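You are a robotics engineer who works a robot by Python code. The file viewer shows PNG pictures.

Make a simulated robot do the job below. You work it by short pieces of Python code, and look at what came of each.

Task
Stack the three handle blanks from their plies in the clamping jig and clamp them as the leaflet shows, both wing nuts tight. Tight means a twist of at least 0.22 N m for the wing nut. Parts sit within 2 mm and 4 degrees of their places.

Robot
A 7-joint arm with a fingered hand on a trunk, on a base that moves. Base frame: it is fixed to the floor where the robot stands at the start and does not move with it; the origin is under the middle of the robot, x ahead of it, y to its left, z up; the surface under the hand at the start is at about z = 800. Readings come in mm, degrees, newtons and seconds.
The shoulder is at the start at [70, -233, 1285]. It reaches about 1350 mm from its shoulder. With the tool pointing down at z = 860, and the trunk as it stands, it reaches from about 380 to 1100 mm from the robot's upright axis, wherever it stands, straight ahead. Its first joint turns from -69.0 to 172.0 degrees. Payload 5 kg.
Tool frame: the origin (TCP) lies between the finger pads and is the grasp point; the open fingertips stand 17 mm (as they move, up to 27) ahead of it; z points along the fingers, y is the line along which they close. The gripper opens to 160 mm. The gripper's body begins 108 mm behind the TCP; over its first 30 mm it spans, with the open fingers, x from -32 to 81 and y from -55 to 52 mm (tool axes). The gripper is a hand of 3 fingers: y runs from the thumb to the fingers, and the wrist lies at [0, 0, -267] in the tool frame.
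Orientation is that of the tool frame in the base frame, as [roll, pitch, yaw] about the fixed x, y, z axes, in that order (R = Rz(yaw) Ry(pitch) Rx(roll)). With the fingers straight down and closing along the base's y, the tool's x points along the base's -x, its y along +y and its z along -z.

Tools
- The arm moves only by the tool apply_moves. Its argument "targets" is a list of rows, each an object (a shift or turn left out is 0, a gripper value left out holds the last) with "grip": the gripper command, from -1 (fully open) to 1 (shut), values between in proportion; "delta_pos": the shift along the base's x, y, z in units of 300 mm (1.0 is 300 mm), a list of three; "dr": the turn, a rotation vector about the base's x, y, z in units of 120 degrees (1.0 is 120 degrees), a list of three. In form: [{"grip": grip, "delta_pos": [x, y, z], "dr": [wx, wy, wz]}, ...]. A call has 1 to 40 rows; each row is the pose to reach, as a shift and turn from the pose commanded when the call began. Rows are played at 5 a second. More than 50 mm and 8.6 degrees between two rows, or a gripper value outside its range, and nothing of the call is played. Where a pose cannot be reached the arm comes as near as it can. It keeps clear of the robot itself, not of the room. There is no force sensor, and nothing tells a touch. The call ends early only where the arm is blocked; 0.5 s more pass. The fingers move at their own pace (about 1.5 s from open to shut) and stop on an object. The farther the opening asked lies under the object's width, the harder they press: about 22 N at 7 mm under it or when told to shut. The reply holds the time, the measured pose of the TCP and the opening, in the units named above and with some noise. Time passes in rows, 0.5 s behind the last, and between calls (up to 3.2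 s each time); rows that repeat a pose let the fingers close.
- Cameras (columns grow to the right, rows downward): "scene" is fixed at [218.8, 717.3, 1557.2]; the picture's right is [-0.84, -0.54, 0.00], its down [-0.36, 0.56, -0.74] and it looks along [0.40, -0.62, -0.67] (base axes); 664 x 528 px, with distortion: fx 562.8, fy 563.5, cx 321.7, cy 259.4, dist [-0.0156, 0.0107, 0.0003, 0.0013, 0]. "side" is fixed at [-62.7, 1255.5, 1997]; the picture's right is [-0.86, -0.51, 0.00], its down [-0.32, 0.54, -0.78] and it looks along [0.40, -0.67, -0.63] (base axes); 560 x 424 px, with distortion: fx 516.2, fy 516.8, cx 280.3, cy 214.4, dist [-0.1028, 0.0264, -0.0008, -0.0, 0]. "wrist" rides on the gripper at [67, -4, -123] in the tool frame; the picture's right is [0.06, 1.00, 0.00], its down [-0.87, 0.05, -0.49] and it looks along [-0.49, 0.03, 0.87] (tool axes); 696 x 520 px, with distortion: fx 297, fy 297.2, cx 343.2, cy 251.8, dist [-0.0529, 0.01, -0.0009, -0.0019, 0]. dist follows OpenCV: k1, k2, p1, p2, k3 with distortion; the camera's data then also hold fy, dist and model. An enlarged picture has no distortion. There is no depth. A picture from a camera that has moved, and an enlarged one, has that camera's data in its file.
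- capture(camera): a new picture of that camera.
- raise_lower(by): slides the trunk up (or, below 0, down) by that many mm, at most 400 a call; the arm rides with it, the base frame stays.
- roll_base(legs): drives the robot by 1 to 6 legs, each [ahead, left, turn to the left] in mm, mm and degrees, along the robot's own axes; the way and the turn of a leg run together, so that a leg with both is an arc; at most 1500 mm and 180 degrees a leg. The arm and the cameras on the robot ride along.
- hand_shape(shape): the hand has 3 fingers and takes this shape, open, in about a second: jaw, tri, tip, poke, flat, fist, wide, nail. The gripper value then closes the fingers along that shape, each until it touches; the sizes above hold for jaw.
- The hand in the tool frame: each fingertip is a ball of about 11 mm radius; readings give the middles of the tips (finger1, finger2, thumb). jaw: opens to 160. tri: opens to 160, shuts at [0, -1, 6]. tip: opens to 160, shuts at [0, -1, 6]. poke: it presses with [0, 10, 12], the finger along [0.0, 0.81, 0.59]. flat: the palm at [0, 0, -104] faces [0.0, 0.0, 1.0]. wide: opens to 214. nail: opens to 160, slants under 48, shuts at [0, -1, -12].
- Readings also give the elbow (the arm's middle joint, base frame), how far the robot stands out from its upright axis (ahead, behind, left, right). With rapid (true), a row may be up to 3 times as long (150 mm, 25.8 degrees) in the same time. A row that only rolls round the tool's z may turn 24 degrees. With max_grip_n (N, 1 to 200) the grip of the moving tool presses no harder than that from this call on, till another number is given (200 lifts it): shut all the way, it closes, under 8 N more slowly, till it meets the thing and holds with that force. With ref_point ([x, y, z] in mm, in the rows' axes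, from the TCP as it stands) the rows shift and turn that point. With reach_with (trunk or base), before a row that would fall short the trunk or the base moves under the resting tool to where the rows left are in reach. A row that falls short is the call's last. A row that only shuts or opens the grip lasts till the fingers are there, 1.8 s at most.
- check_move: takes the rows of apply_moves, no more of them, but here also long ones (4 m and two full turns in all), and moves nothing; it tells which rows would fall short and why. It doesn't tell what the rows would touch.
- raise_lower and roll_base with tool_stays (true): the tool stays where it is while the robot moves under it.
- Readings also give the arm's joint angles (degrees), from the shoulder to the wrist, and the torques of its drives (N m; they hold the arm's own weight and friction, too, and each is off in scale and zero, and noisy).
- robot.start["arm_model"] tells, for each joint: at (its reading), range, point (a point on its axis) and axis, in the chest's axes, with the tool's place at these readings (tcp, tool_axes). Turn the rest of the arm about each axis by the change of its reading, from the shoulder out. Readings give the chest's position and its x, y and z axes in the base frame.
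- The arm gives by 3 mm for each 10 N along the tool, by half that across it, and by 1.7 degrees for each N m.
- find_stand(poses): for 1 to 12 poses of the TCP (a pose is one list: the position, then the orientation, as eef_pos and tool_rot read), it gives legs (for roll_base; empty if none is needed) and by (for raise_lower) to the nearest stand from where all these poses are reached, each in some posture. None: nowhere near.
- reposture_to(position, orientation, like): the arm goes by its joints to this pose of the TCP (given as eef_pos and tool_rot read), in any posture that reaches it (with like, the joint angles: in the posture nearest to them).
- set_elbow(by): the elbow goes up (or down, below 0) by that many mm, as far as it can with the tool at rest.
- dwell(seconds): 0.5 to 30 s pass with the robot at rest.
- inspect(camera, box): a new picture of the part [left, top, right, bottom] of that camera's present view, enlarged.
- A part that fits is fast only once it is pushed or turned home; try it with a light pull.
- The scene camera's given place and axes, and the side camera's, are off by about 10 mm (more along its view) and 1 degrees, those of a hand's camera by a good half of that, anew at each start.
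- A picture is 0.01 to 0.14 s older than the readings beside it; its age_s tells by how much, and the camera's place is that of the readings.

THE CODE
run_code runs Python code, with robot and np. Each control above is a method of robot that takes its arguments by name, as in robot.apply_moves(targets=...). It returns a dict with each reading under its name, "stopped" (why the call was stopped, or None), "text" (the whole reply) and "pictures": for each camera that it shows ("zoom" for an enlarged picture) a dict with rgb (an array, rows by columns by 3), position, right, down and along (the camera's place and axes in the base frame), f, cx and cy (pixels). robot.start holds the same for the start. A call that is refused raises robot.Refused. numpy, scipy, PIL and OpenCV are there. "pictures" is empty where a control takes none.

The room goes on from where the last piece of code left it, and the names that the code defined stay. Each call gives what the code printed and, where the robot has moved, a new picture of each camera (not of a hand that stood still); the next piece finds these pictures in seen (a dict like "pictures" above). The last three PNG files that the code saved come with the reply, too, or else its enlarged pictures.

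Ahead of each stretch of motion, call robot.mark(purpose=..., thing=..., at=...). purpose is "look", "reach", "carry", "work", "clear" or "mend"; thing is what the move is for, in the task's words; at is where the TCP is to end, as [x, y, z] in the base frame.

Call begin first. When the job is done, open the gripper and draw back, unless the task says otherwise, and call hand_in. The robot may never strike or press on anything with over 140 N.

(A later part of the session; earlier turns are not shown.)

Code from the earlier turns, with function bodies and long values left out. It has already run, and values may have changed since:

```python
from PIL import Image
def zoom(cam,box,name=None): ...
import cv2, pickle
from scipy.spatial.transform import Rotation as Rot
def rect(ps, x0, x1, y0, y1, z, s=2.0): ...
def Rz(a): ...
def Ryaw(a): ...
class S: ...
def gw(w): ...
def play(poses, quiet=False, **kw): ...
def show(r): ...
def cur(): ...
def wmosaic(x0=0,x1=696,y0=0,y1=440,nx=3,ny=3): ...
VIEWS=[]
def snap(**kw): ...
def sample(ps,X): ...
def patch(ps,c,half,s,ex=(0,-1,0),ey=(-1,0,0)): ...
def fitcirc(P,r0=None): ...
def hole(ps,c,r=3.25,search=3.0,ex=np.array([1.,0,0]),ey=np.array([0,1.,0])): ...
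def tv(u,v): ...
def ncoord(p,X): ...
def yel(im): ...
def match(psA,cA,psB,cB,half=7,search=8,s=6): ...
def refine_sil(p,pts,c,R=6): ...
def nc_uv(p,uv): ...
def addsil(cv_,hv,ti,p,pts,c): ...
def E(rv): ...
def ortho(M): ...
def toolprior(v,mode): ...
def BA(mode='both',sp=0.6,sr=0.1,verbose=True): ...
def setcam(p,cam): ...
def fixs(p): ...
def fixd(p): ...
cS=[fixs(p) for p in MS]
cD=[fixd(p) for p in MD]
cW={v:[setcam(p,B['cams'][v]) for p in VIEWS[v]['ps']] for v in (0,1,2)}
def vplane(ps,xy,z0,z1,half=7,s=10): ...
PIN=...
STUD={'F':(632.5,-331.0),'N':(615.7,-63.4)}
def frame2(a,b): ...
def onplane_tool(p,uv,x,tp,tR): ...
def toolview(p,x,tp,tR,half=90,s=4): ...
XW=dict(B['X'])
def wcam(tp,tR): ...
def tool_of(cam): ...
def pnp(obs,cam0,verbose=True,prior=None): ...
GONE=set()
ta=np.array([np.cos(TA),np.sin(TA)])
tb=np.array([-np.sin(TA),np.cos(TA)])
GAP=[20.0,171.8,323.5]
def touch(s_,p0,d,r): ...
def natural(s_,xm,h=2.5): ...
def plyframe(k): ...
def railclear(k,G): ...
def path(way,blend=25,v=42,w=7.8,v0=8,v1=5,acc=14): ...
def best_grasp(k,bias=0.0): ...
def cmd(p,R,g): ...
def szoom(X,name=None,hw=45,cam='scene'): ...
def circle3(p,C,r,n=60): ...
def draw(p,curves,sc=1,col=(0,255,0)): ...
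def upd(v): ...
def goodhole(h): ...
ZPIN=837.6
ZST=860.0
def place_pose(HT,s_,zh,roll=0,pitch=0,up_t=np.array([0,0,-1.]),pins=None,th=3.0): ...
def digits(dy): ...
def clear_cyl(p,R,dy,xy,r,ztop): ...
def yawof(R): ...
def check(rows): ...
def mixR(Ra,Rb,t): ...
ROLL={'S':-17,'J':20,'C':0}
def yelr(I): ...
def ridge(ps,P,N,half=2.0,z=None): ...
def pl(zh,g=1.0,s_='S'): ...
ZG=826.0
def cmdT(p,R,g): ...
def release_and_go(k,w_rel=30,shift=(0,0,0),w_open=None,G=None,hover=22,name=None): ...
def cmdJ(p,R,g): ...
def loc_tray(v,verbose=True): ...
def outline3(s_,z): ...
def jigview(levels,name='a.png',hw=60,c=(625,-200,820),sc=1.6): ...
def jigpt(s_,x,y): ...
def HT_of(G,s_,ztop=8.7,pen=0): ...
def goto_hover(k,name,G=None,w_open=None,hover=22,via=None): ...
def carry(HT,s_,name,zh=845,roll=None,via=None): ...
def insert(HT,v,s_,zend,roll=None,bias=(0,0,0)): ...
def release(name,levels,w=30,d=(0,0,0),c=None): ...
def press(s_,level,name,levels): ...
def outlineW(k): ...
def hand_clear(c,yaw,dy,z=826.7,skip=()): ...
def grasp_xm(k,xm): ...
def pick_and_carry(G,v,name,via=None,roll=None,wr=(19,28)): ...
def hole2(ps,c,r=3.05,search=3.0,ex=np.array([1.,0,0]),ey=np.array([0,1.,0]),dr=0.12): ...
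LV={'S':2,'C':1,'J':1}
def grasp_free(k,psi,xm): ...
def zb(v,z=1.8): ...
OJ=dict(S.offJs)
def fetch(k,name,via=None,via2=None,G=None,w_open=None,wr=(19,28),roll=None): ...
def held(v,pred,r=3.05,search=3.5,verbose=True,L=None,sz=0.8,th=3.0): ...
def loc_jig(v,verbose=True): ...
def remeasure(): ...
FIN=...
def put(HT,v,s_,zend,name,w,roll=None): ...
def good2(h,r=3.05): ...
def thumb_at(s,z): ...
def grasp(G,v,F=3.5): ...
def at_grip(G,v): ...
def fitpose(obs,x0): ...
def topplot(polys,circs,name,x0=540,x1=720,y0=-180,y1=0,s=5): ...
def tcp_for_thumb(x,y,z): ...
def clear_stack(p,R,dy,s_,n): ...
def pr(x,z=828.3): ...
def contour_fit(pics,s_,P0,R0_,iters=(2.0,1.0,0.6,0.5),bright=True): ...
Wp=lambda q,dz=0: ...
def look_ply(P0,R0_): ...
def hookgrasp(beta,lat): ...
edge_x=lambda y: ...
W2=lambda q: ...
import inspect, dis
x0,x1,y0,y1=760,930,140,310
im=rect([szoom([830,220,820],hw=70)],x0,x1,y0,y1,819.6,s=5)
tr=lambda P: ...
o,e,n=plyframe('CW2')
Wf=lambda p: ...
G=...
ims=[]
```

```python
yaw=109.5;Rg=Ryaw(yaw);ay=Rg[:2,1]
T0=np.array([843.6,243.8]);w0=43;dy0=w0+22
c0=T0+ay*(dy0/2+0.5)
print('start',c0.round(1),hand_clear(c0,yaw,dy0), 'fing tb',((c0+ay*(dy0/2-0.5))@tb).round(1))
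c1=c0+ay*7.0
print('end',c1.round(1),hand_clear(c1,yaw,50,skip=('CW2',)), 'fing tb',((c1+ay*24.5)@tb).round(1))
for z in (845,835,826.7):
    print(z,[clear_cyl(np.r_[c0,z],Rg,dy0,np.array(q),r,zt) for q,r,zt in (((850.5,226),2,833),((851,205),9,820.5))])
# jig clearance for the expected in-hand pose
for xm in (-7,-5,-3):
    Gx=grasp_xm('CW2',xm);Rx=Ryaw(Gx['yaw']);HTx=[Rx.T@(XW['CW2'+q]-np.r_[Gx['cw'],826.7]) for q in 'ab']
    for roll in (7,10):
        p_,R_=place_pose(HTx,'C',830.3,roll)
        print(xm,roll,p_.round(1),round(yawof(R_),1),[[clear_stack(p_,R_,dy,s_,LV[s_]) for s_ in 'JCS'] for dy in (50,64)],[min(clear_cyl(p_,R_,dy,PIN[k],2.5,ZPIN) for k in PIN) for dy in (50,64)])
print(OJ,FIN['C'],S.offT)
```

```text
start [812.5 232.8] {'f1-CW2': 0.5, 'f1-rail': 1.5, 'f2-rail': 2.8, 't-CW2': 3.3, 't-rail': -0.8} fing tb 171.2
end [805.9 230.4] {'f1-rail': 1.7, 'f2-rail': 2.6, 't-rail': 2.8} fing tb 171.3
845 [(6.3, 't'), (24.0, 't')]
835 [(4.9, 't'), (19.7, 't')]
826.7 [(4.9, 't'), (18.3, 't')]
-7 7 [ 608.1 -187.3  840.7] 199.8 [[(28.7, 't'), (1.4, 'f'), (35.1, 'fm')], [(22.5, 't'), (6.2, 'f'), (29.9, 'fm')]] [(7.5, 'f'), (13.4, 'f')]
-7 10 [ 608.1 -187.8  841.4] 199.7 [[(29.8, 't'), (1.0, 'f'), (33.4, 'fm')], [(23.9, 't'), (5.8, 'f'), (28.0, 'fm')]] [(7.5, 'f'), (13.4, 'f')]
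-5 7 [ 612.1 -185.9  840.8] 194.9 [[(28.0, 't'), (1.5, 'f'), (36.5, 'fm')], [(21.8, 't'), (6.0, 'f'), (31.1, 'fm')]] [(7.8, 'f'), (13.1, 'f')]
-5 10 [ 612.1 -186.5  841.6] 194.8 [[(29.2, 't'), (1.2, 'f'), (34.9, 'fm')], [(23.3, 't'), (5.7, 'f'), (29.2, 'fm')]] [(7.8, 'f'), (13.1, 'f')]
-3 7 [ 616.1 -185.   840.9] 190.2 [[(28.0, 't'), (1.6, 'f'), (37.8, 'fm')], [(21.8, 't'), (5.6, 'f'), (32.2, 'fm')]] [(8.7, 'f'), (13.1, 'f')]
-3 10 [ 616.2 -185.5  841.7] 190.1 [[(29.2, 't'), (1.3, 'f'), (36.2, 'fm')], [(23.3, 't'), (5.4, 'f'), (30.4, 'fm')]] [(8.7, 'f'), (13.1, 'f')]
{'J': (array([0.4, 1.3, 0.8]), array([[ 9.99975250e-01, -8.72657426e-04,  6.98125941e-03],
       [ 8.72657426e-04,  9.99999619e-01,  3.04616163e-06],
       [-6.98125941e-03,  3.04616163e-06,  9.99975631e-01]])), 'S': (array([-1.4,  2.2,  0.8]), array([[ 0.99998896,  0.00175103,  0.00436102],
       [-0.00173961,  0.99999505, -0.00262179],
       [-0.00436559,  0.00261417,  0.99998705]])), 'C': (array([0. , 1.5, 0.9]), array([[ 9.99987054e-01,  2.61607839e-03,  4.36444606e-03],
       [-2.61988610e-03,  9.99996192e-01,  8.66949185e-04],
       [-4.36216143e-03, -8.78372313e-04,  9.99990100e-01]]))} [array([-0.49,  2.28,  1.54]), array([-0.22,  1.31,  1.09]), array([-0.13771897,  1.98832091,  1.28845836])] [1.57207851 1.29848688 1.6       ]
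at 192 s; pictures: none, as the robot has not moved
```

```python
yaw=107.8;Rg=Ryaw(yaw);ay=Rg[:2,1]
T0=np.array([843.6,243.8]);w0=50;dy0=w0+22
c0=T0+ay*(dy0/2+0.5);c1=c0+ay*6.0
print('start',c0.round(1),hand_clear(c0,yaw,dy0), 'fing tb',((c0+ay*(dy0/2-0.5))@tb).round(1))
print('end',c1.round(1),hand_clear(c1,yaw,50,skip=('CW2',)), 'fing tb',((c1+ay*24.5)@tb).round(1))
G=dict(k='CW2',cw=c0,yaw=yaw,w=28,c1=c1)
G,v=goto_hover('CW2','white C ply',G=G,w_open=w0,hover=22)
print(S.last['joint angles'],S.last['width'],S.last['fingertips'])
ps=[setcam(q,v['cam']) for q in v['ps']]
im=rect(ps,760,900,160,290,819.6,s=5);Image.fromarray(im).save('a.png')
szoom([825,230,825],'b.png',45)
```

```text
start [808.8 232.6] {'f1-CW2': 2.9, 'f1-rail': 1.6, 'f2-rail': 2.5, 't-CW2': 3.3, 't-rail': -0.8} fing tb 171.3
end [803.1 230.8] {'f1-rail': 2.7, 'f2-rail': 1.4, 't-rail': 3.0} fing tb 172.5
t 196.8 pos [807.7, 233.0, 849.9] err [0.4 1.7 3.5] [0.3  0.3  0.03] w 47.3 tips [[14.8, 35.5, 7.1], [-15.5, 35.7, 7.4], [-0.3, -37.5, 4.2]] stopped None
   q [104.3, -9.7, -124.9, 72.7, -57.5, 24.1, -22.8] tq [56.64, 6.85, 17.5, -7.74, 0.1, 0.09, 0.48]
marks 3 {'CW2a': 0.01, 'CW2b': 0.01, 'SG1a': 0.0} 
 true-read [ 0.54  0.03 -0.03] true-cmd [0.96 1.95 2.74] [0.28 0.22 0.11]
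  aim [808.8 232.6] is [808.2 233.3 849.1]
[104.3, -9.7, -124.9, 72.7, -57.5, 24.1, -22.8] 47.3 [[14.8, 35.5, 7.1], [-15.5, 35.7, 7.4], [-0.3, -37.5, 4.2]]
at 197 s; pictures: scene, wrist, side, a.png, b.png
```

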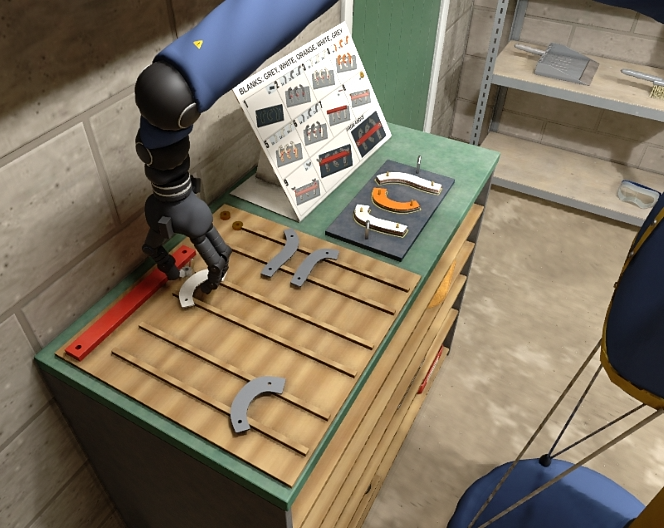

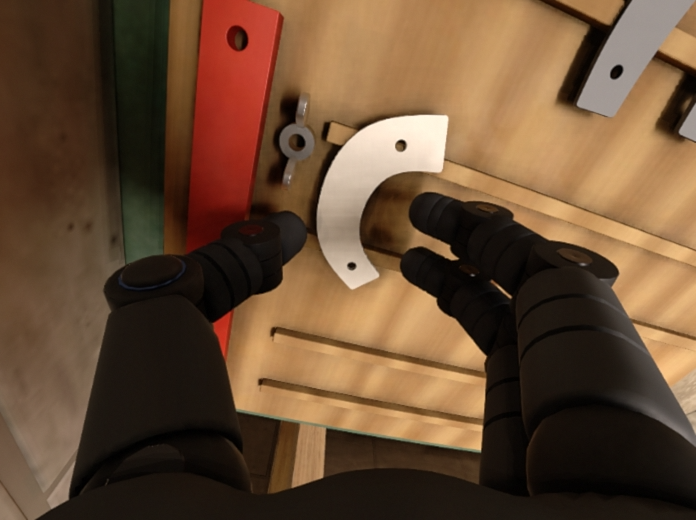

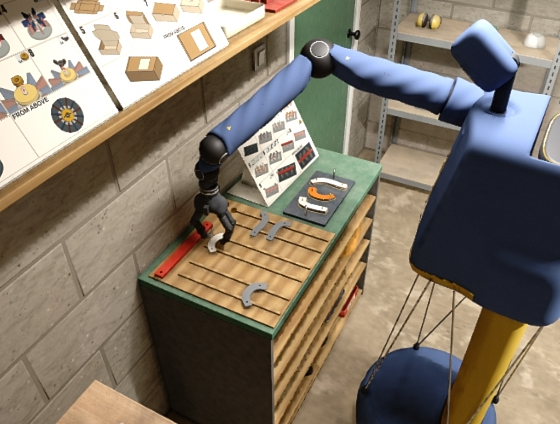

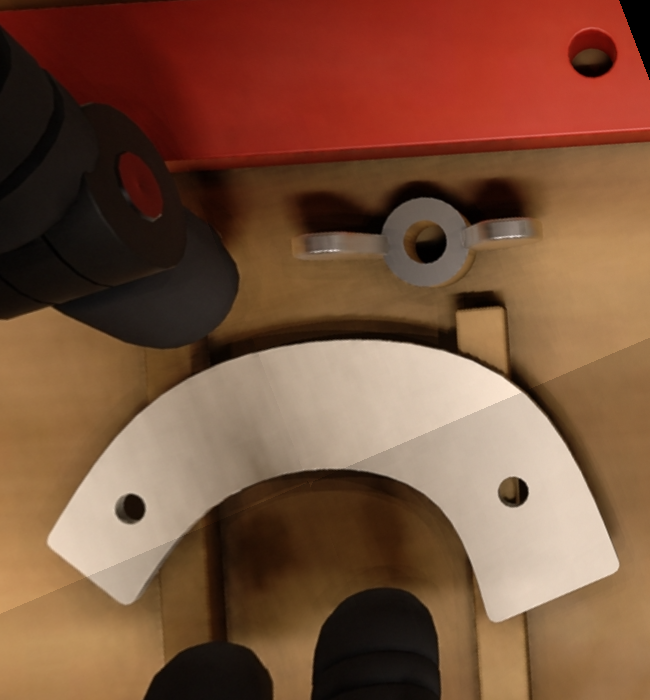

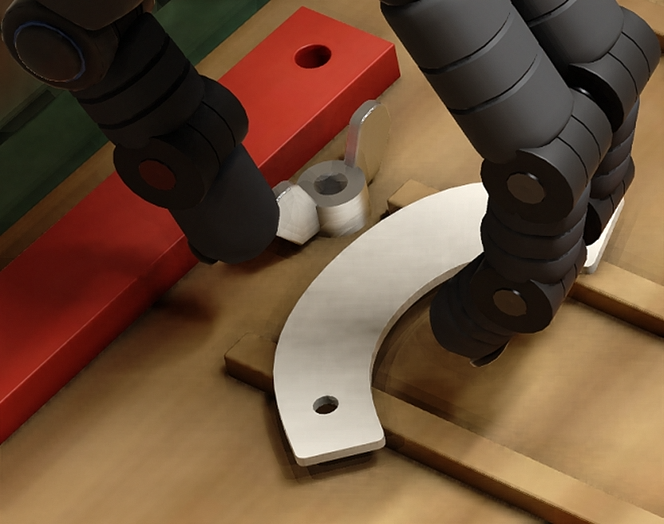

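```python
KEEP={}
KEEP['h1']=dict(v=v,nut=setcam(zoom('wrist',[236,85,356,195]),v['cam']),bar=setcam(zoom('wrist',[180,0,300,100]),v['cam']))
upd(v);S.off[:2]=0.5*S.off[:2]+0.5*np.array([1.3,1.6]);S.off[2]=2.0;S.offT=S.off.copy();S.offT[2]=1.6;S.roffT=S.roff.copy()
g=S.g
rows=[cmd([*c0,ZG+dz],Rg,g) for dz in (18,11,5.5,2.2)]
rows+=[cmd([*(c0+ay*s),ZG+dz],Rg,gw(w)) for s,dz,w in ((2,1.3,44),(4,1.0,38),(5.5,0.5,33))]
rows+=[cmd([*c1,ZG],Rg,1.0)]*4
r=play(rows,max_grip_n=3.5)
v=snap(x0=0,x1=696,y0=10,y1=380,nx=3,ny=2)
GONE.add('CW2');loc_tray(v)
ps=[setcam(q,v['cam']) for q in v['ps']]
im=rect(ps,740,900,140,300,819.6,s=4);Image.fromarray(im).save('a.png')
szoom([815,230,820],'b.png',45)
```

```text
t 200.0 pos [800.8, 230.4, 827.4] err [-1.2  1.4  3.4] [0.24 0.   0.21] w 22.9 tips [[15.1, 23.6, 6.0], [-15.1, 22.3, 5.6], [-0.3, -22.5, 5.1]] stopped None
   q [101.6, -8.7, -122.8, 72.9, -59.6, 20.2, -23.8] tq [55.67, 5.67, 17.84, -6.38, 0.29, -0.13, 0.46]
marks 1 {'SG1a': 0.0} 
 true-read [0.39 0.21 0.07] true-cmd [0.83 1.31 3.62] [0.26 0.02 0.15]
at 200 s; pictures: scene, wrist, side, a.png, b.png
```

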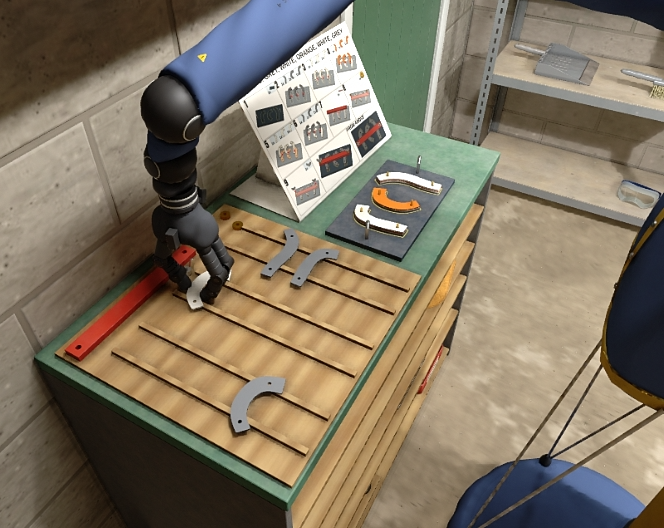

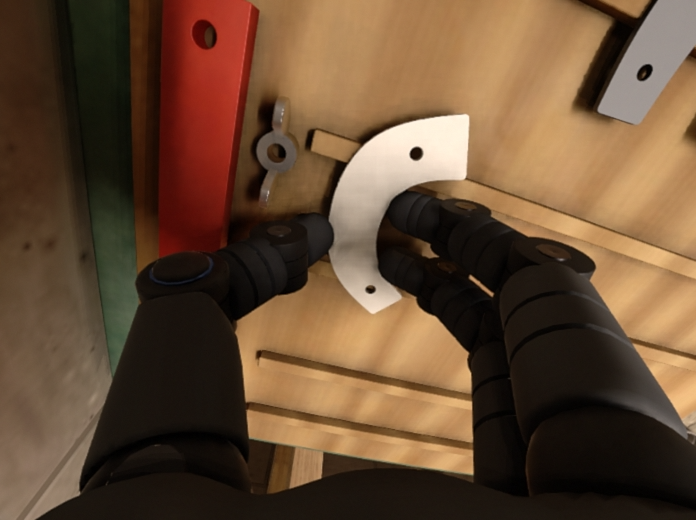

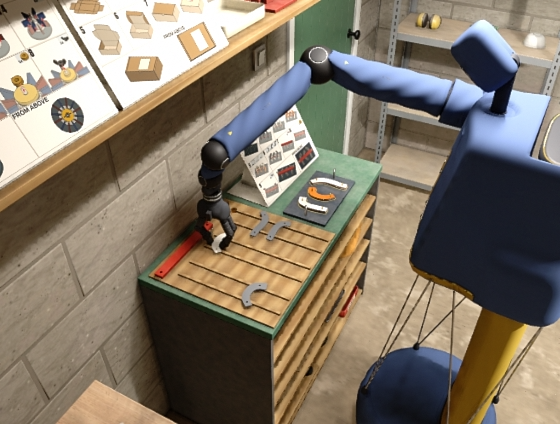

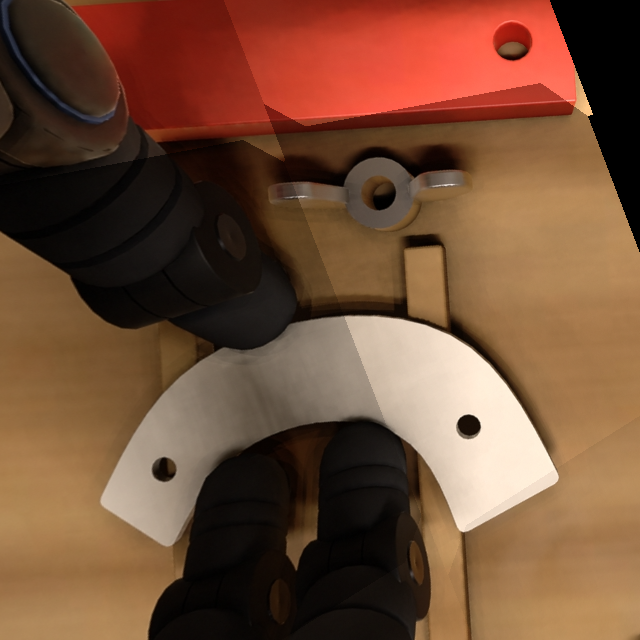

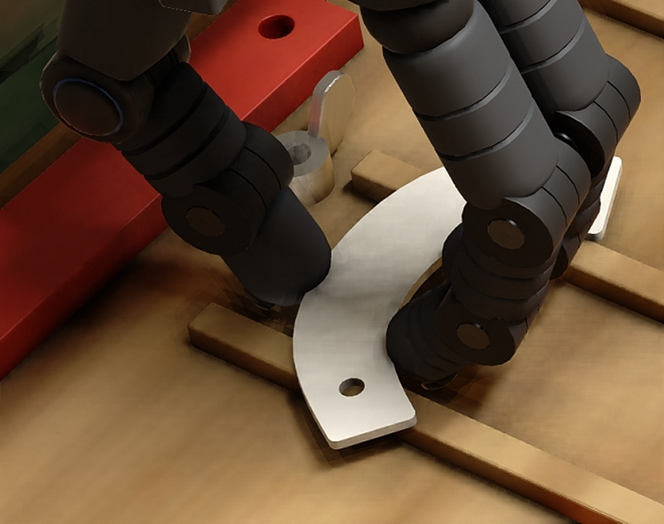

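```python
XW['CW2a']=np.array([783,259,819.6]);XW['CW2b']=np.array([793.5,182.8,819.6])
HT=at_grip(G,v)
print([ (v['tp']+v['tR']@t).round(2) for t in HT])
```

```text
marks 1 {'SG1a': 0.0} 
 true-read [0.39 0.21 0.07] true-cmd [0.83 1.31 3.62] [0.26 0.02 0.15]
   a True moved [-0.4 -0.   0. ]
   b True moved [-0.2  0.1  0. ]
  tcp z 827.62 scale 0.9974 [array([-33.17,  10.46,   7.58]), array([42.32, 23.59,  7.63])]
[array([782.74, 258.72, 819.96]), array([793.37, 182.83, 819.96])]
at 200 s; pictures: none, as the robot has not moved
```

```python
S.offJs=dict(OJ);S.offJ,S.roffJ=S.offJs['C']
HT,v=carry(HT,'C','white C ply');Image.fromarray(v['holeim']).save('b.png')
print(S.last['width'],v['hcost'],v['nrays'])
if S.last['width']>17 and v['hcost']<8 and v['nrays']>=3:
    v=put(HT,v,'C',830.6,'white C ply',42)
print(LV)
```

```text
t 204.1 pos [614.3, -186.2, 857.4] err [-0.7  1.4  1.4] [ 0.03  0.41 -0.07] w 22.2 tips [[15.1, 23.6, 6.0], [-14.8, 22.8, 6.3], [-0.3, -22.5, 5.1]] stopped None
   q [109.8, 42.0, -126.6, 123.9, -56.2, 1.5, -115.6] tq [46.05, -6.23, 19.64, 0.22, 0.43, 0.07, 0.42]
outline pts 65 holes 1 res 0.02 sd [0.11 0.09 0.1 ] true-read [ 0.28  0.17  0.18  0.09 -0.02 -0.02] true-cmd [-0.55  0.59  2.08]
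  hole 0 [(True, 3.02, 0.02, 1.0), (True, 3.17, 0.06, 0.92)]
  hole 1 [(True, 3.09, 0.05, 0.9), (True, 3.1, 0.05, 0.77)]
  tool [-33.05  10.38   9.39] world [ 584.46 -203.13  846.76]
  tool [42.53 23.23  7.61] world [ 661.02 -199.12  848.53]
  cost 1.9 spacing 76.69
  pins [ 584.96 -202.28] [ 661.38 -198.36]
22.2 1.9322749901912077 4
t 205.7 pos [616.1, -186.0, 841.4] err [0.5 1.5 0.3] [ 0.02  0.37 -0.  ] w 22.5 tips [[15.1, 23.6, 6.0], [-14.8, 22.8, 6.3], [-0.3, -22.5, 5.1]] stopped None
   q [106.1, 42.2, -123.6, 122.2, -58.6, 1.5, -116.7] tq [46.03, -5.44, 20.01, -0.23, 0.59, 0.07, 0.44]
outline pts 67 holes 0 res 0.03 sd [0.09 0.09 0.11] true-read [ 0.11  0.2   0.42 -0.04  0.01 -0.  ] true-cmd [0.09 2.05 0.8 ]
  hole-pin [0.46 0.55] top z 831.5
  hole-pin [0.61 0.72] top z 831.4
  brass share 1.0 moved in hand 0.31
  brass share 1.0 moved in hand 0.26
t 207.1 pos [616.3, -185.9, 841.7] err [0.7 1.6 0.6] [ 0.02  0.37 -0.  ] w 41.7 tips [[15.6, 32.7, 5.8], [-14.7, 32.1, 6.8], [0.1, -33.2, 4.6]] stopped None
   q [106.1, 42.2, -123.6, 122.2, -58.6, 1.5, -116.7] tq [45.37, -5.0, 20.68, 0.51, 0.39, 0.16, 0.38]
{'S': 4, 'C': 4, 'J': 4}
at 207 s; pictures: scene, wrist, side, b.png, c.png, a.png
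```

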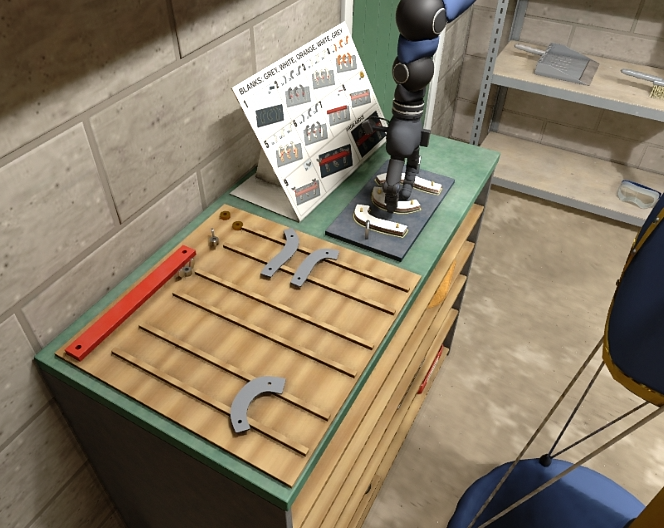

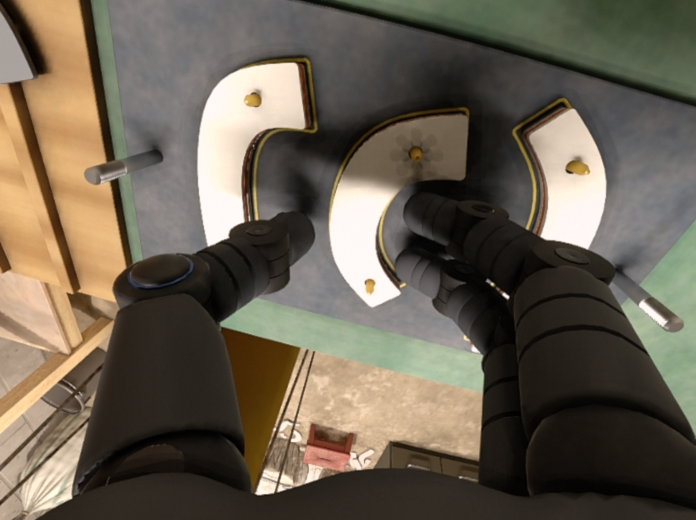

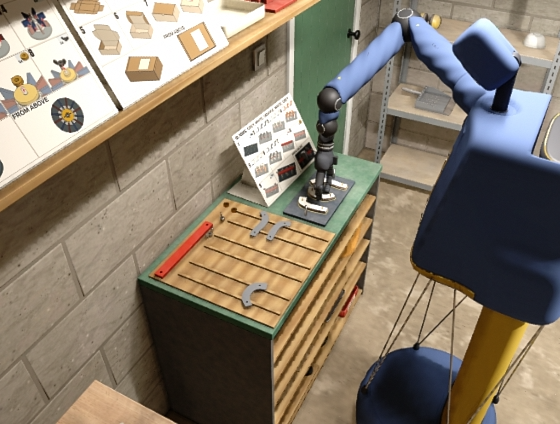

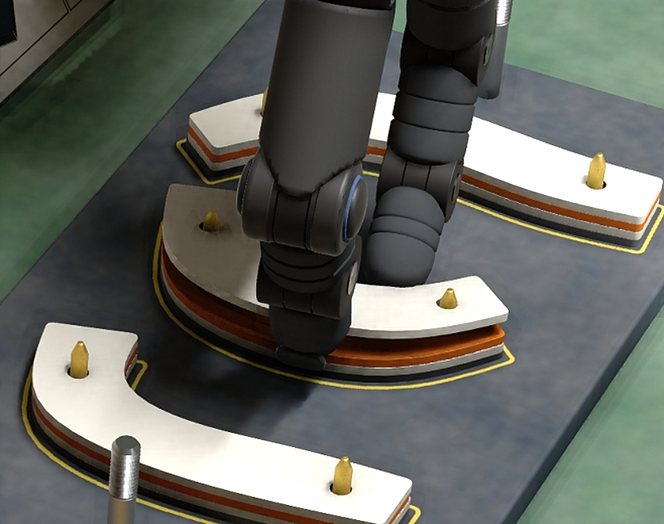

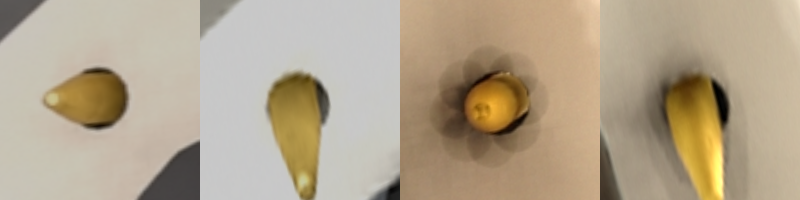

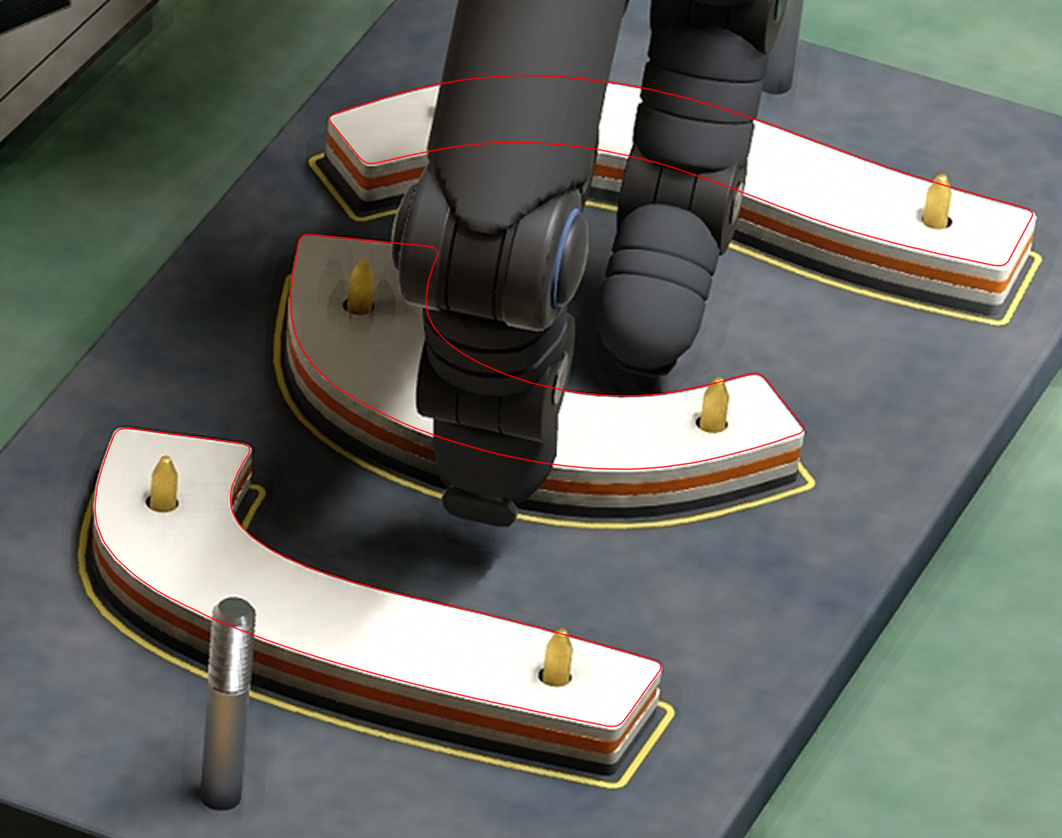

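```python
KEEP['j1']=dict(v=v,N=setcam(zoom('wrist',[66,120,182,207]),v['cam']),F=setcam(zoom('wrist',[585,255,696,342]),v['cam']))
G=best_grasp('SG1');print({k:(np.round(x,1) if not isinstance(x,str) else x) for k,x in G.items()})
ay=Ryaw(G['yaw'])[:2,1]
for sh,wo in ((0,G['w']+14),(2,33.7),(3.5,33.7),(2.5,35),(1,32)):
    print(sh,wo,hand_clear(G['cw']-sh*ay,G['yaw'],wo+22))
Rx=Ryaw(G['yaw']);HTx=[Rx.T@(XW['SG1'+q]-np.r_[G['cw'],826.9]) for q in 'ab']
for roll in (-15.5,-13,-10,-7):
  for ze in (833,834):
    p_,R_=place_pose(HTx,'S',ze,roll)
    print(roll,ze,p_.round(1),round(yawof(R_),1),[[clear_stack(p_,R_,dy,s_,LV[s_]) for s_ in 'CS'] for dy in (44,52)],[min(clear_cyl(p_,R_,dy,PIN[k],2.5,ZPIN) for k in PIN) for dy in (44,52)],[clear_cyl(p_,R_,dy,np.array(STUD['F']),3.8,ZST) for dy in (44,52)])
G2=best_grasp('JG2');print({k:(np.round(x,1) if not isinstance(x,str) else x) for k,x in G2.items()})
Rx=Ryaw(G2['yaw']);HTx=[Rx.T@(XW['JG2'+q]-np.r_[G2['cw'],826.9]) for q in 'ab']
for roll in (14.5,13,10,7):
  for ze in (833,834):
    p_,R_=place_pose(HTx,'J',ze,roll)
    print(roll,ze,p_.round(1),round(yawof(R_),1),[[clear_stack(p_,R_,dy,s_,LV[s_]) for s_ in 'CJ'] for dy in (44,52)],[min(clear_cyl(p_,R_,dy,PIN[k],2.5,ZPIN) for k in PIN) for dy in (44,52)],[clear_cyl(p_,R_,dy,np.array(STUD['N']),3.8,ZST) for dy in (44,52)])
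szoom([700,60,820],'a.png',70)
```

```text
{'a': array([-18.7, -30.2]), 'b': array([ 10.9, -35. ]), 't': array([ 3.7, 13.5]), 'psi': np.float64(-9.3), 'c': array([-0.1, -9.6]), 'w': np.float64(23.7), 'dev': array([-6,  4, -3]), 'cw': array([722. ,  66.3]), 'yaw': np.float64(92.5), 'clear': array([11.9, 12.1, 26.1]), 'k': 'SG1'}
0 37.69250970080338 {'f1-SG1': 5.7, 'f1-JG2': -1.3, 'f1-rail': 1.8, 'f2-SG1': 5.7, 'f2-JG2': -0.8, 'f2-rail': 1.5, 't-SG1': 6.7, 't-rail': 14.4}
2 33.7 {'f1-SG1': 1.7, 'f1-JG2': 1.7, 'f1-rail': 1.7, 'f2-SG1': 1.7, 'f2-JG2': 2.1, 'f2-rail': 1.5, 't-SG1': 6.7, 't-rail': 14.4}
3.5 33.7 {'f1-SG1': 0.3, 'f1-JG2': 2.8, 'f1-rail': 1.7, 'f2-SG1': 0.2, 'f2-JG2': 3.3, 'f2-rail': 1.6, 't-rail': 14.4}
2.5 35 {'f1-SG1': 1.9, 'f1-JG2': 1.6, 'f1-rail': 1.7, 'f2-SG1': 1.9, 'f2-JG2': 2.0, 'f2-rail': 1.5, 't-SG1': 7.9, 't-rail': 14.4}
1 32 {'f1-SG1': 1.9, 'f1-JG2': 1.5, 'f1-rail': 1.7, 'f2-SG1': 1.9, 'f2-JG2': 2.0, 'f2-rail': 1.5, 't-SG1': 4.9, 't-rail': 14.5}
-15.5 833 [ 629.3 -285.2  844. ] 183.0 [[(33.1, 'tm'), (0.9, 't')], [(31.2, 'tm'), (4.0, 't')]] [(29.2, 'f'), (31.3, 'f')] [(3.6, 'fm'), (2.7, 'f')]
-15.5 834 [ 629.3 -285.2  845. ] 183.0 [[(33.7, 'tm'), (1.5, 't')], [(31.8, 'tm'), (4.4, 't')]] [(29.3, 'f'), (31.5, 'f')] [(4.2, 'fm'), (3.0, 'f')]
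-13 833 [ 629.4 -285.7  843.7] 182.9 [[(34.2, 'tm'), (1.2, 't')], [(32.3, 'tm'), (4.3, 't')]] [(29.3, 'f'), (31.4, 'f')] [(2.0, 'fm'), (1.1, 'fm')]
-13 834 [ 629.4 -285.7  844.7] 182.9 [[(34.7, 'tm'), (1.8, 't')], [(32.9, 'tm'), (4.7, 't')]] [(29.4, 'f'), (31.6, 'f')] [(2.5, 'fm'), (1.7, 'fm')]
-10 833 [ 629.5 -286.2  843.3] 182.8 [[(35.4, 'tm'), (1.6, 't')], [(33.5, 't'), (4.6, 't')]] [(29.4, 'f'), (31.6, 'f')] [(0.3, 'fm'), (-0.6, 'fm')]
-10 834 [ 629.5 -286.2  844.3] 182.8 [[(36.0, 'tm'), (2.2, 't')], [(33.9, 't'), (5.1, 't')]] [(29.5, 'f'), (31.7, 'f')] [(0.7, 'fm'), (-0.1, 'fm')]
-7 833 [ 629.6 -286.8  842.9] 182.8 [[(36.8, 'tm'), (1.9, 't')], [(34.4, 't'), (5.0, 't')]] [(29.6, 'f'), (31.8, 'f')] [(-0.8, 'fm'), (-1.8, 'fm')]
-7 834 [ 629.6 -286.8  843.9] 182.8 [[(37.3, 't'), (2.5, 't')], [(34.7, 't'), (5.5, 't')]] [(29.6, 'f'), (31.8, 'f')] [(-0.6, 'fm'), (-1.5, 'fm')]
{'a': array([ -9.9, -14.8]), 'b': array([ 19.9, -11.1]), 't': array([-0.8, 34.6]), 'psi': np.float64(7.0), 'c': array([ 2.1, 10.8]), 'w': np.float64(24.9), 'dev': array([  8, -21,   0]), 'cw': array([669. ,  63.2]), 'yaw': np.float64(93.3), 'clear': array([11.9, 12.1, 26.7]), 'k': 'JG2'}
14.5 833 [ 620.9 -110.   844.2] 183.0 [[(15.2, 'fm'), (-0.9, 'f')], [(12.5, 'fm'), (2.1, 'f')]] [(12.2, 'f'), (13.4, 'f')] [(4.1, 'tm'), (1.2, 't')]
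14.5 834 [ 620.9 -110.   845.2] 183.0 [[(16.0, 'fm'), (-0.3, 'f')], [(13.4, 'fm'), (2.5, 'f')]] [(12.2, 'f'), (13.4, 'f')] [(4.5, 't'), (1.4, 't')]
13 833 [ 620.9 -109.7  844. ] 183.1 [[(16.1, 'fm'), (-0.7, 'f')], [(13.6, 'fm'), (2.3, 'f')]] [(12.2, 'f'), (13.4, 'f')] [(2.9, 'tm'), (0.2, 't')]
13 834 [ 620.9 -109.7  845. ] 183.1 [[(16.9, 'fm'), (-0.1, 'f')], [(14.4, 'fm'), (2.7, 'f')]] [(12.2, 'f'), (13.4, 'f')] [(3.4, 'tm'), (0.4, 't')]
10 833 [ 620.9 -109.1  843.5] 183.1 [[(18.1, 'fm'), (-0.3, 'f')], [(15.7, 'fm'), (2.7, 'f')]] [(12.2, 'f'), (13.4, 'f')] [(0.3, 'tm'), (-1.7, 'tm')]
10 834 [ 620.9 -109.1  844.5] 183.1 [[(18.8, 'fm'), (0.4, 'f')], [(16.5, 'fm'), (3.1, 'f')]] [(12.2, 'f'), (13.4, 'f')] [(0.8, 'tm'), (-1.5, 't')]
7 833 [ 621.  -108.6  843.1] 183.2 [[(20.0, 'fm'), (0.1, 'f')], [(17.8, 'fm'), (3.1, 'f')]] [(12.2, 'f'), (13.4, 'f')] [(-2.1, 'tm'), (-4.5, 'tm')]
7 834 [ 621.  -108.6  844.1] 183.2 [[(20.8, 'fm'), (0.8, 'f')], [(18.7, 'fm'), (3.6, 'f')]] [(12.2, 'f'), (13.4, 'f')] [(-1.6, 'tm'), (-3.8, 'tm')]
at 207 s; pictures: a.png
```

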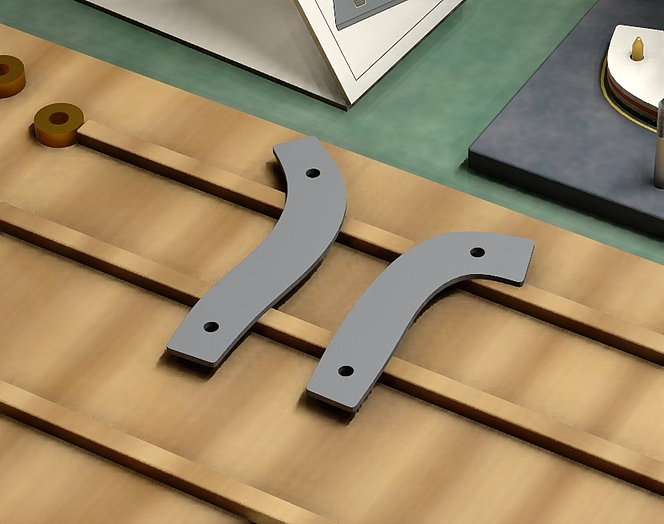

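```python
G=best_grasp('SG1');ay=Ryaw(G['yaw'])[:2,1];G['cw']=G['cw']-1.2*ay
S.offT=np.array([1.3,1.5,1.8])
G,v=goto_hover('SG1','grey S ply',G=G,w_open=32.5,hover=20)
print(S.last['fingertips'])
if len(v['obs'])>=2 and np.linalg.norm(v['tp'][:2]-G['cw'])<3:
    HT,v=grasp(G,v)
    zin=np.mean([t[2] for t in HT]);print('in-hand z',zin,S.last['width'])
    if zin<7.65 and 18<S.last['width']<28:
        S.offJs=dict(OJ);S.offJ,S.roffJ=S.offJs['S']
        HT,v=carry(HT,'S','grey S ply',roll=-15);Image.fromarray(v['holeim']).save('b.png')
        print(S.last['width'],v['hcost'],v['nrays'])
        if S.last['width']>17 and v['hcost']<8 and v['nrays']>=3:
            v=put(HT,v,'S',833.0,'grey S ply',30,roll=-15)
    else: szoom(S.p,'a.png',45)
print(LV)
```

```text
t 211.1 pos [722.7, 66.3, 845.1] err [0.8 1.4 0.9] [ 0.48  0.13 -0.11] w 32.5 tips [[14.6, 26.4, 5.4], [-15.2, 27.1, 6.4], [-0.6, -28.0, 3.9]] stopped None
   q [100.3, 12.0, -114.2, 98.6, -66.8, 6.4, -6.5] tq [55.27, 1.97, 21.26, -2.87, 0.02, 0.13, 0.31]
marks 3 {'JG2b': 0.02, 'SG1a': 0.02, 'SG1b': 0.02} 
 true-read [ 0.41 -0.31 -0.26] true-cmd [1.73 0.78 0.96] [ 0.41  0.13 -0.09]
  aim [723.2  66.4] is [723.7  65.6 845.2]
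[[14.6, 26.4, 5.4], [-15.2, 27.1, 6.4], [-0.6, -28.0, 3.9]]
t 213.0 pos [723.8, 68.6, 826.9] err [2.1 3.4 2.8] [ 0.43 -0.27 -0.21] w 20.2 tips [[15.3, 20.0, 5.5], [-14.7, 20.1, 6.0], [0.0, -23.0, 4.9]] stopped None
   q [99.0, 11.6, -114.7, 97.8, -66.2, 5.1, -6.8] tq [51.41, 1.06, 19.84, 0.94, 0.08, 0.77, 0.5]
marks 1 {'JG2b': 0.0} 
 true-read [ 0.77 -0.88 -0.18] true-cmd [2.97 1.4  3.08] [ 0.41 -0.3  -0.22]
   a True moved [5.9 0.3 0. ]
   b True moved [ 2.2 -0.4  0. ]
  tcp z 827.18 scale 1.0004 [array([-52.19,  -4.22,   7.65]), array([ 49.94, -17.34,   7.78])]
in-hand z 7.713592423999984 20.2
{'S': 4, 'C': 4, 'J': 4}
at 213 s; pictures: scene, wrist, side, a.png
```

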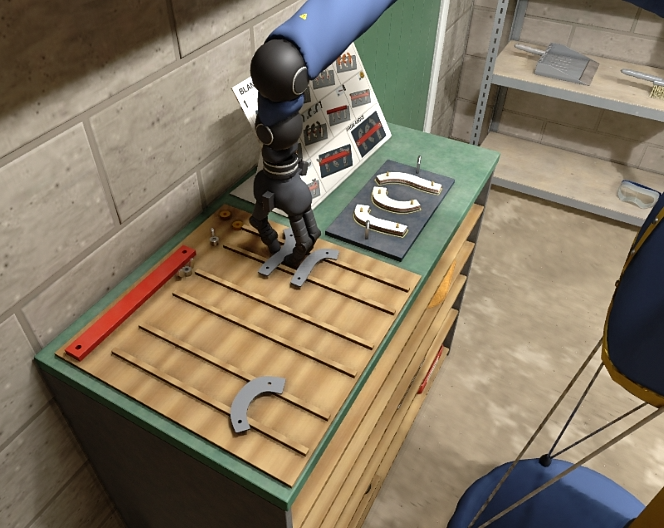

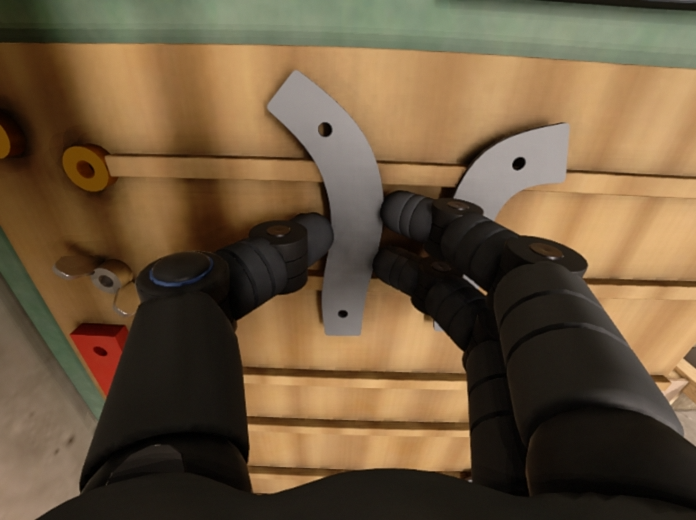

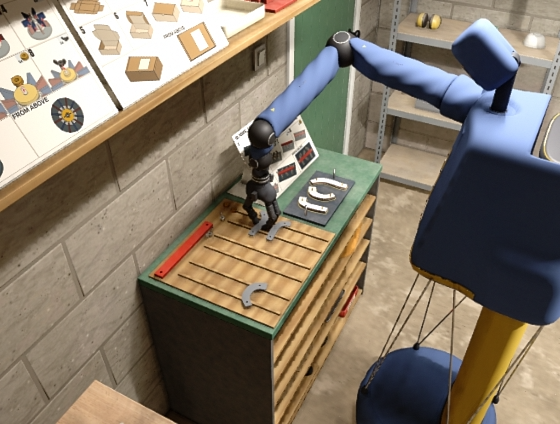

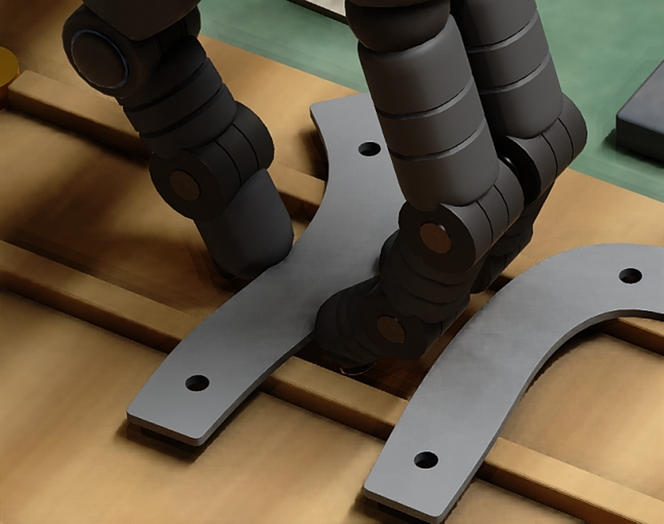

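```python
import io,contextlib
Gs,HTs,vs=G,HT,v
for i,vv in enumerate(VIEWS):
    if 'tp' not in vv: continue
    t=vv['r']['time'];tp=vv['tp'];tips=vv['tips']
    if vv['cp'][1]>0 and tp[2]<829:
        print(i,'GRASP t',t,tp.round(1),'w',vv['r']['width'],'tips y',tips[:,1],'z',tips[:,2],'rot',Rot.from_matrix(vv['tR']@Ryaw(yawof(vv['tR'])).T).as_rotvec(degrees=True).round(1))
    elif ('sz',0) in vv:
        s_=min('JCS',key=lambda s:abs((PIN[s+'a'][1]+PIN[s+'b'][1])/2-tp[1]))
        pred=[vv['tR'].T@(np.r_[PIN[s_+q],846.5]-tp) for q in 'ab']
        try:
            T=held(vv,pred,verbose=False,sz=2.0);print(i,'   carry',s_,'t',t,'w',vv['r']['width'],'z',[round(x[2],1) for x in T],round(vv['hcost'],1),vv['nrays'],'tips z',tips[:,2])
        except Exception as e: print(i,'err',e)
G,HT,v=Gs,HTs,vs
```

```text
5 GRASP t 12.8 [574.4  57.7 827.6] w 22.8 tips y [ 20.1  20.8 -20.7] z [6.2 6.5 4.3] rot [-0.3  0.  -0. ]
7 GRASP t 15.5 [577.9  57.1 826.7] w 37.9 tips y [ 29.4  29.1 -29.6] z [6.5 6.  4.8] rot [ 0.  -0.2  0. ]
8 GRASP t 16.9 [577.1  57.3 827. ] w 21.3 tips y [ 21.8  20.7 -21.3] z [6.1 6.  5.2] rot [ 0.1 -0.3 -0. ]
code57:22: RuntimeWarning: divide by zero encountered in scalar divide
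  im=patch(q,tp+tR@t,8,14,ex,ey);im=np.clip(im*min(3,200/np.percentile(im,95)),0,255).astype(np.uint8).copy();cv2.circle(im,(112,112),int(r*14),(255,0,0),1,cv2.LINE_AA);ims.append(im)
9    carry J t 18.2 w 21.2 z [np.float64(2.7), np.float64(3.0)] 0.0 0 tips z [6.1 6.  5.3]
10    carry S t 22.0 w 19.9 z [np.float64(8.7), np.float64(9.4)] 1.5 4 tips z [6.  6.9 5.3]
11    carry S t 23.5 w 19.9 z [np.float64(-3.5), np.float64(-2.7)] 0.0 0 tips z [6.  6.9 5.3]
13 GRASP t 32.6 [732.5 371.9 827.5] w 26.9 tips y [ 27.4  21.8 -23.3] z [5.6 5.7 4.9] rot [-0. -0.  0.]
14    carry C t 37.8 w 26.1 z [np.float64(8.9), np.float64(8.6)] 0.4 3 tips z [5.6 6.1 3.6]
15    carry C t 39.7 w 24.3 z [np.float64(-8.6), np.float64(-8.7)] 0.0 0 tips z [5.6 6.1 2.9]
18 GRASP t 49.3 [821.7  73.9 827.1] w 21.5 tips y [ 20.7  20.3 -24.7] z [6.2 6.1 5. ] rot [ 0. -0. -0.]
19    carry J t 53.3 w 21.0 z [np.float64(8.9), np.float64(7.6)] 1.0 3 tips z [6.2 7.  4.9]
22 GRASP t 64.9 [640.  213.2 827. ] w 20.9 tips y [ 20.7  20.2 -22.7] z [5.2 5.3 4.5] rot [-0. -0.  0.]
23    carry S t 69.2 w 20.3 z [np.float64(7.8), np.float64(9.0)] 3.2 4 tips z [5.2 5.3 4.5]
26 GRASP t 79.5 [653.1 364.  827.2] w 26.9 tips y [ 24.   22.6 -26.5] z [6.5 5.7 4.2] rot [ 0.4 -0.1 -0. ]
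27    carry C t 84.5 w 26.2 z [np.float64(8.4), np.float64(8.0)] 1.3 3 tips z [6.5 5.7 4.2]
30 GRASP t 94.7 [510.4 357.7 826.6] w 23.7 tips y [ 21.7  20.8 -24.3] z [6.  6.6 4.2] rot [0.3 0.2 0. ]
31    carry J t 99.5 w 23.5 z [np.float64(8.1), np.float64(6.4)] 2.8 4 tips z [6.  6.  3.3]
34 GRASP t 108.8 [588.2 211.3 827. ] w 21.6 tips y [ 21.3  22.4 -21.9] z [5.9 6.9 5.8] rot [ 0.1 -0.3 -0. ]
35    carry J t 112.8 w 21.6 z [np.float64(8.1), np.float64(7.7)] 3.0 4 tips z [5.9 6.9 5.8]
38 GRASP t 121.8 [519.8 204.  826.8] w 26.9 tips y [ 22.7  23.9 -25.9] z [5.4 6.7 5. ] rot [ 0.1 -0.1 -0. ]
39    carry C t 125.9 w 26.7 z [np.float64(8.0), np.float64(8.7)] 0.4 3 tips z [5.4 6.7 5. ]
42 GRASP t 135.2 [708.2 219.8 827.6] w 20.6 tips y [ 20.5  21.2 -21.4] z [5.6 6.2 5.3] rot [-0.1 -0.3  0. ]
43    carry S t 139.5 w 8.8 z [np.float64(8.7), np.float64(9.1)] 0.0 0 tips z [6.4 5.9 5.1]
47 GRASP t 148.6 [497.3  51.4 827.6] w 20.6 tips y [ 16.6  15.9 -26.7] z [6.1 5.8 5.1] rot [0.  0.6 0. ]
48 GRASP t 149.3 [495.5  51.8 826.7] w 20.8 tips y [ 16.   15.9 -26.7] z [6.1 5.8 5.1] rot [-0.1 -1.7  0. ]
49    carry S t 153.6 w 19.5 z [np.float64(8.4), np.float64(8.7)] 3.2 4 tips z [6.2 5.8 4.9]
52 GRASP t 164.1 [801.  377.1 827.9] w 19.6 tips y [ 22.7  24.6 -19.9] z [6.7 7.4 5.4] rot [ 0.2 -0.4 -0. ]
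53 GRASP t 164.8 [800.7 377.1 828.1] w 19.7 tips y [ 21.9  24.6 -19.9] z [7.2 7.4 5.4] rot [-0.   0.2 -0. ]
54    carry J t 169.7 w 0.0 z [np.float64(9.1), np.float64(9.4)] 0.7 1 tips z [6.  4.5 4.3]
62    carry J t 186.8 w 21.7 z [np.float64(-25.3), np.float64(-24.8)] 0.0 0 tips z [6.4 6.5 6. ]
63    carry J t 188.9 w 21.0 z [np.float64(4.2), np.float64(4.5)] 5.7 4 tips z [6.8 6.5 6. ]
66 GRASP t 200.0 [802.8 230.3 827.6] w 22.9 tips y [ 23.6  22.3 -22.5] z [6.  5.6 5.1] rot [-0.  -0.2  0. ]
67    carry C t 204.1 w 22.2 z [np.float64(9.4), np.float64(7.6)] 1.3 4 tips z [6.  6.3 5.1]
70 GRASP t 213.0 [724.7  66.6 827.2] w 20.2 tips y [ 20.   20.1 -23. ] z [5.5 6.  4.9] rot [-0.  -0.4  0. ]
at 213 s; pictures: none, as the robot has not moved
```

```python
def carry(HT,s_,name,zh=845,roll=None,via=None,F=None):
    roll=ROLL[s_] if roll is None else roll
    HT=[t+[0,0,0.9] for t in HT]
    pS,RS=place_pose(HT,s_,zh,roll)
    robot.mark(purpose='carry',thing=name,at=(pS-[0,0,12]).round(1).tolist())
    p0=S.p.copy();d=np.r_[(pS[:2] if via is None else np.array(via))-p0[:2],0];d/=np.linalg.norm(d)
    d2=np.r_[pS[:2]-(p0[:2] if via is None else np.array(via)),0];d2/=np.linalg.norm(d2)
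    rows=[(p0+[0,0,3],S.R,1.0)]
    S_p=S.p;S.p=p0+[0,0,3]
    way=[(p0+[0,0,40],S.R,1.0),(np.r_[p0[:2],897]+d*25,mixR(S.R,RS,0.06),1.0)]
    if via is not None:
        l1=np.linalg.norm(np.array(via)-p0[:2]);l2=np.linalg.norm(pS[:2]-via);way.append((np.r_[via,900],mixR(S.R,RS,l1/(l1+l2)),1.0))
    way+=[cmdJ(np.r_[pS[:2],903]-d2*20,mixR(S.R,RS,0.97),1.0),cmdJ(pS+[0,0,20],RS,1.0),cmdJ(pS,RS,1.0)]
    rows+=path(way,blend=22,v0=5,v1=3,v=45,w=8.2)
    S.p=S_p
    r=play(rows,**({} if F is None else {'max_grip_n':F}))
    v=snap(x0=60,x1=640,y0=0,y1=400,nx=3,ny=2);loc_jig(v);HT=held(v,HT)
    print('  pins',PIN[s_+'a'].round(2),PIN[s_+'b'].round(2))
    szoom(S.p,'a.png',50)
    return HT,v
S.offJs=dict(OJ);S.offJ,S.roffJ=S.offJs['S']
HT,v=carry(HT,'S','grey S ply',roll=-15,F=2.5);Image.fromarray(v['holeim']).save('b.png')
print(S.last['width'],v['hcost'],v['nrays'])
if S.last['width']>17 and v['hcost']<8 and v['nrays']>=3:
    v=put(HT,v,'S',833.0,'grey S ply',30,roll=-15)
print(LV)
```

```text
t 217.1 pos [629.7, -286.9, 856.9] err [-1.   1.5  0.1] [ 0.11  0.41 -0.24] w 19.1 tips [[15.3, 20.0, 5.5], [-14.7, 20.1, 6.0], [0.0, -23.0, 4.9]] stopped None
   q [112.4, 35.3, -131.9, 122.9, -70.9, -4.7, -102.9] tq [47.32, -7.19, 17.84, -1.22, -1.17, -0.01, 0.38]
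outline pts 84 holes 0 res 0.02 sd [0.14 0.08 0.23] true-read [-0.28  0.59 -0.21  0.02  0.04 -0.02] true-cmd [-0.64  1.46  0.04]
  hole 0 [(True, 3.07, 0.04, 0.92), (True, 3.11, 0.05, 1.0)]
  hole 1 [(True, 2.89, 0.05, 0.88), (True, 3.12, 0.02, 0.96)]
  tool [-52.23  -4.29   8.77] world [ 578.18 -289.39  845.57]
  tool [ 50.12 -16.78   9.02] world [ 679.24 -268.92  845.39]
  cost 2.3 spacing 103.11
  pins [ 577.55 -289.19] [ 678.31 -267.79]
19.1 2.2778199230431033 4
t 218.8 pos [629.4, -286.6, 845.5] err [-0.7  1.2  0.8] [ 0.07  0.6  -0.28] w 19.1 tips [[15.3, 20.0, 5.5], [-14.7, 20.1, 6.0], [0.0, -23.0, 4.9]] stopped None
   q [111.4, 35.1, -132.2, 122.6, -70.5, -5.8, -103.4] tq [47.75, -5.51, 17.35, -0.9, -1.08, -0.2, 0.29]
outline pts 40 holes 0 res 0.06 sd [0.15 0.09 0.24] true-read [-0.12  0.13 -0.39 -0.01  0.03  0.01] true-cmd [-0.46  1.67  0.76]
  hole-pin [0.27 0.23] top z 834.3
  hole-pin [0.38 0.17] top z 834.0
  brass share 1.0 moved in hand 0.64
  brass share 0.87 moved in hand 0.27
t 219.9 pos [629.7, -286.8, 846.0] err [-0.4  1.   1.3] [-0.02  0.49 -0.28] w 30.1 tips [[15.1, 25.0, 6.6], [-15.2, 24.8, 7.3], [0.3, -26.6, 5.1]] stopped None
   q [111.4, 35.1, -132.2, 122.6, -70.5, -5.7, -103.4] tq [46.5, -6.74, 18.26, -0.54, -0.94, -0.05, 0.35]
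{'S': 5, 'C': 4, 'J': 4}
at 220 s; pictures: scene, wrist, side, b.png, c.png, a.png
```

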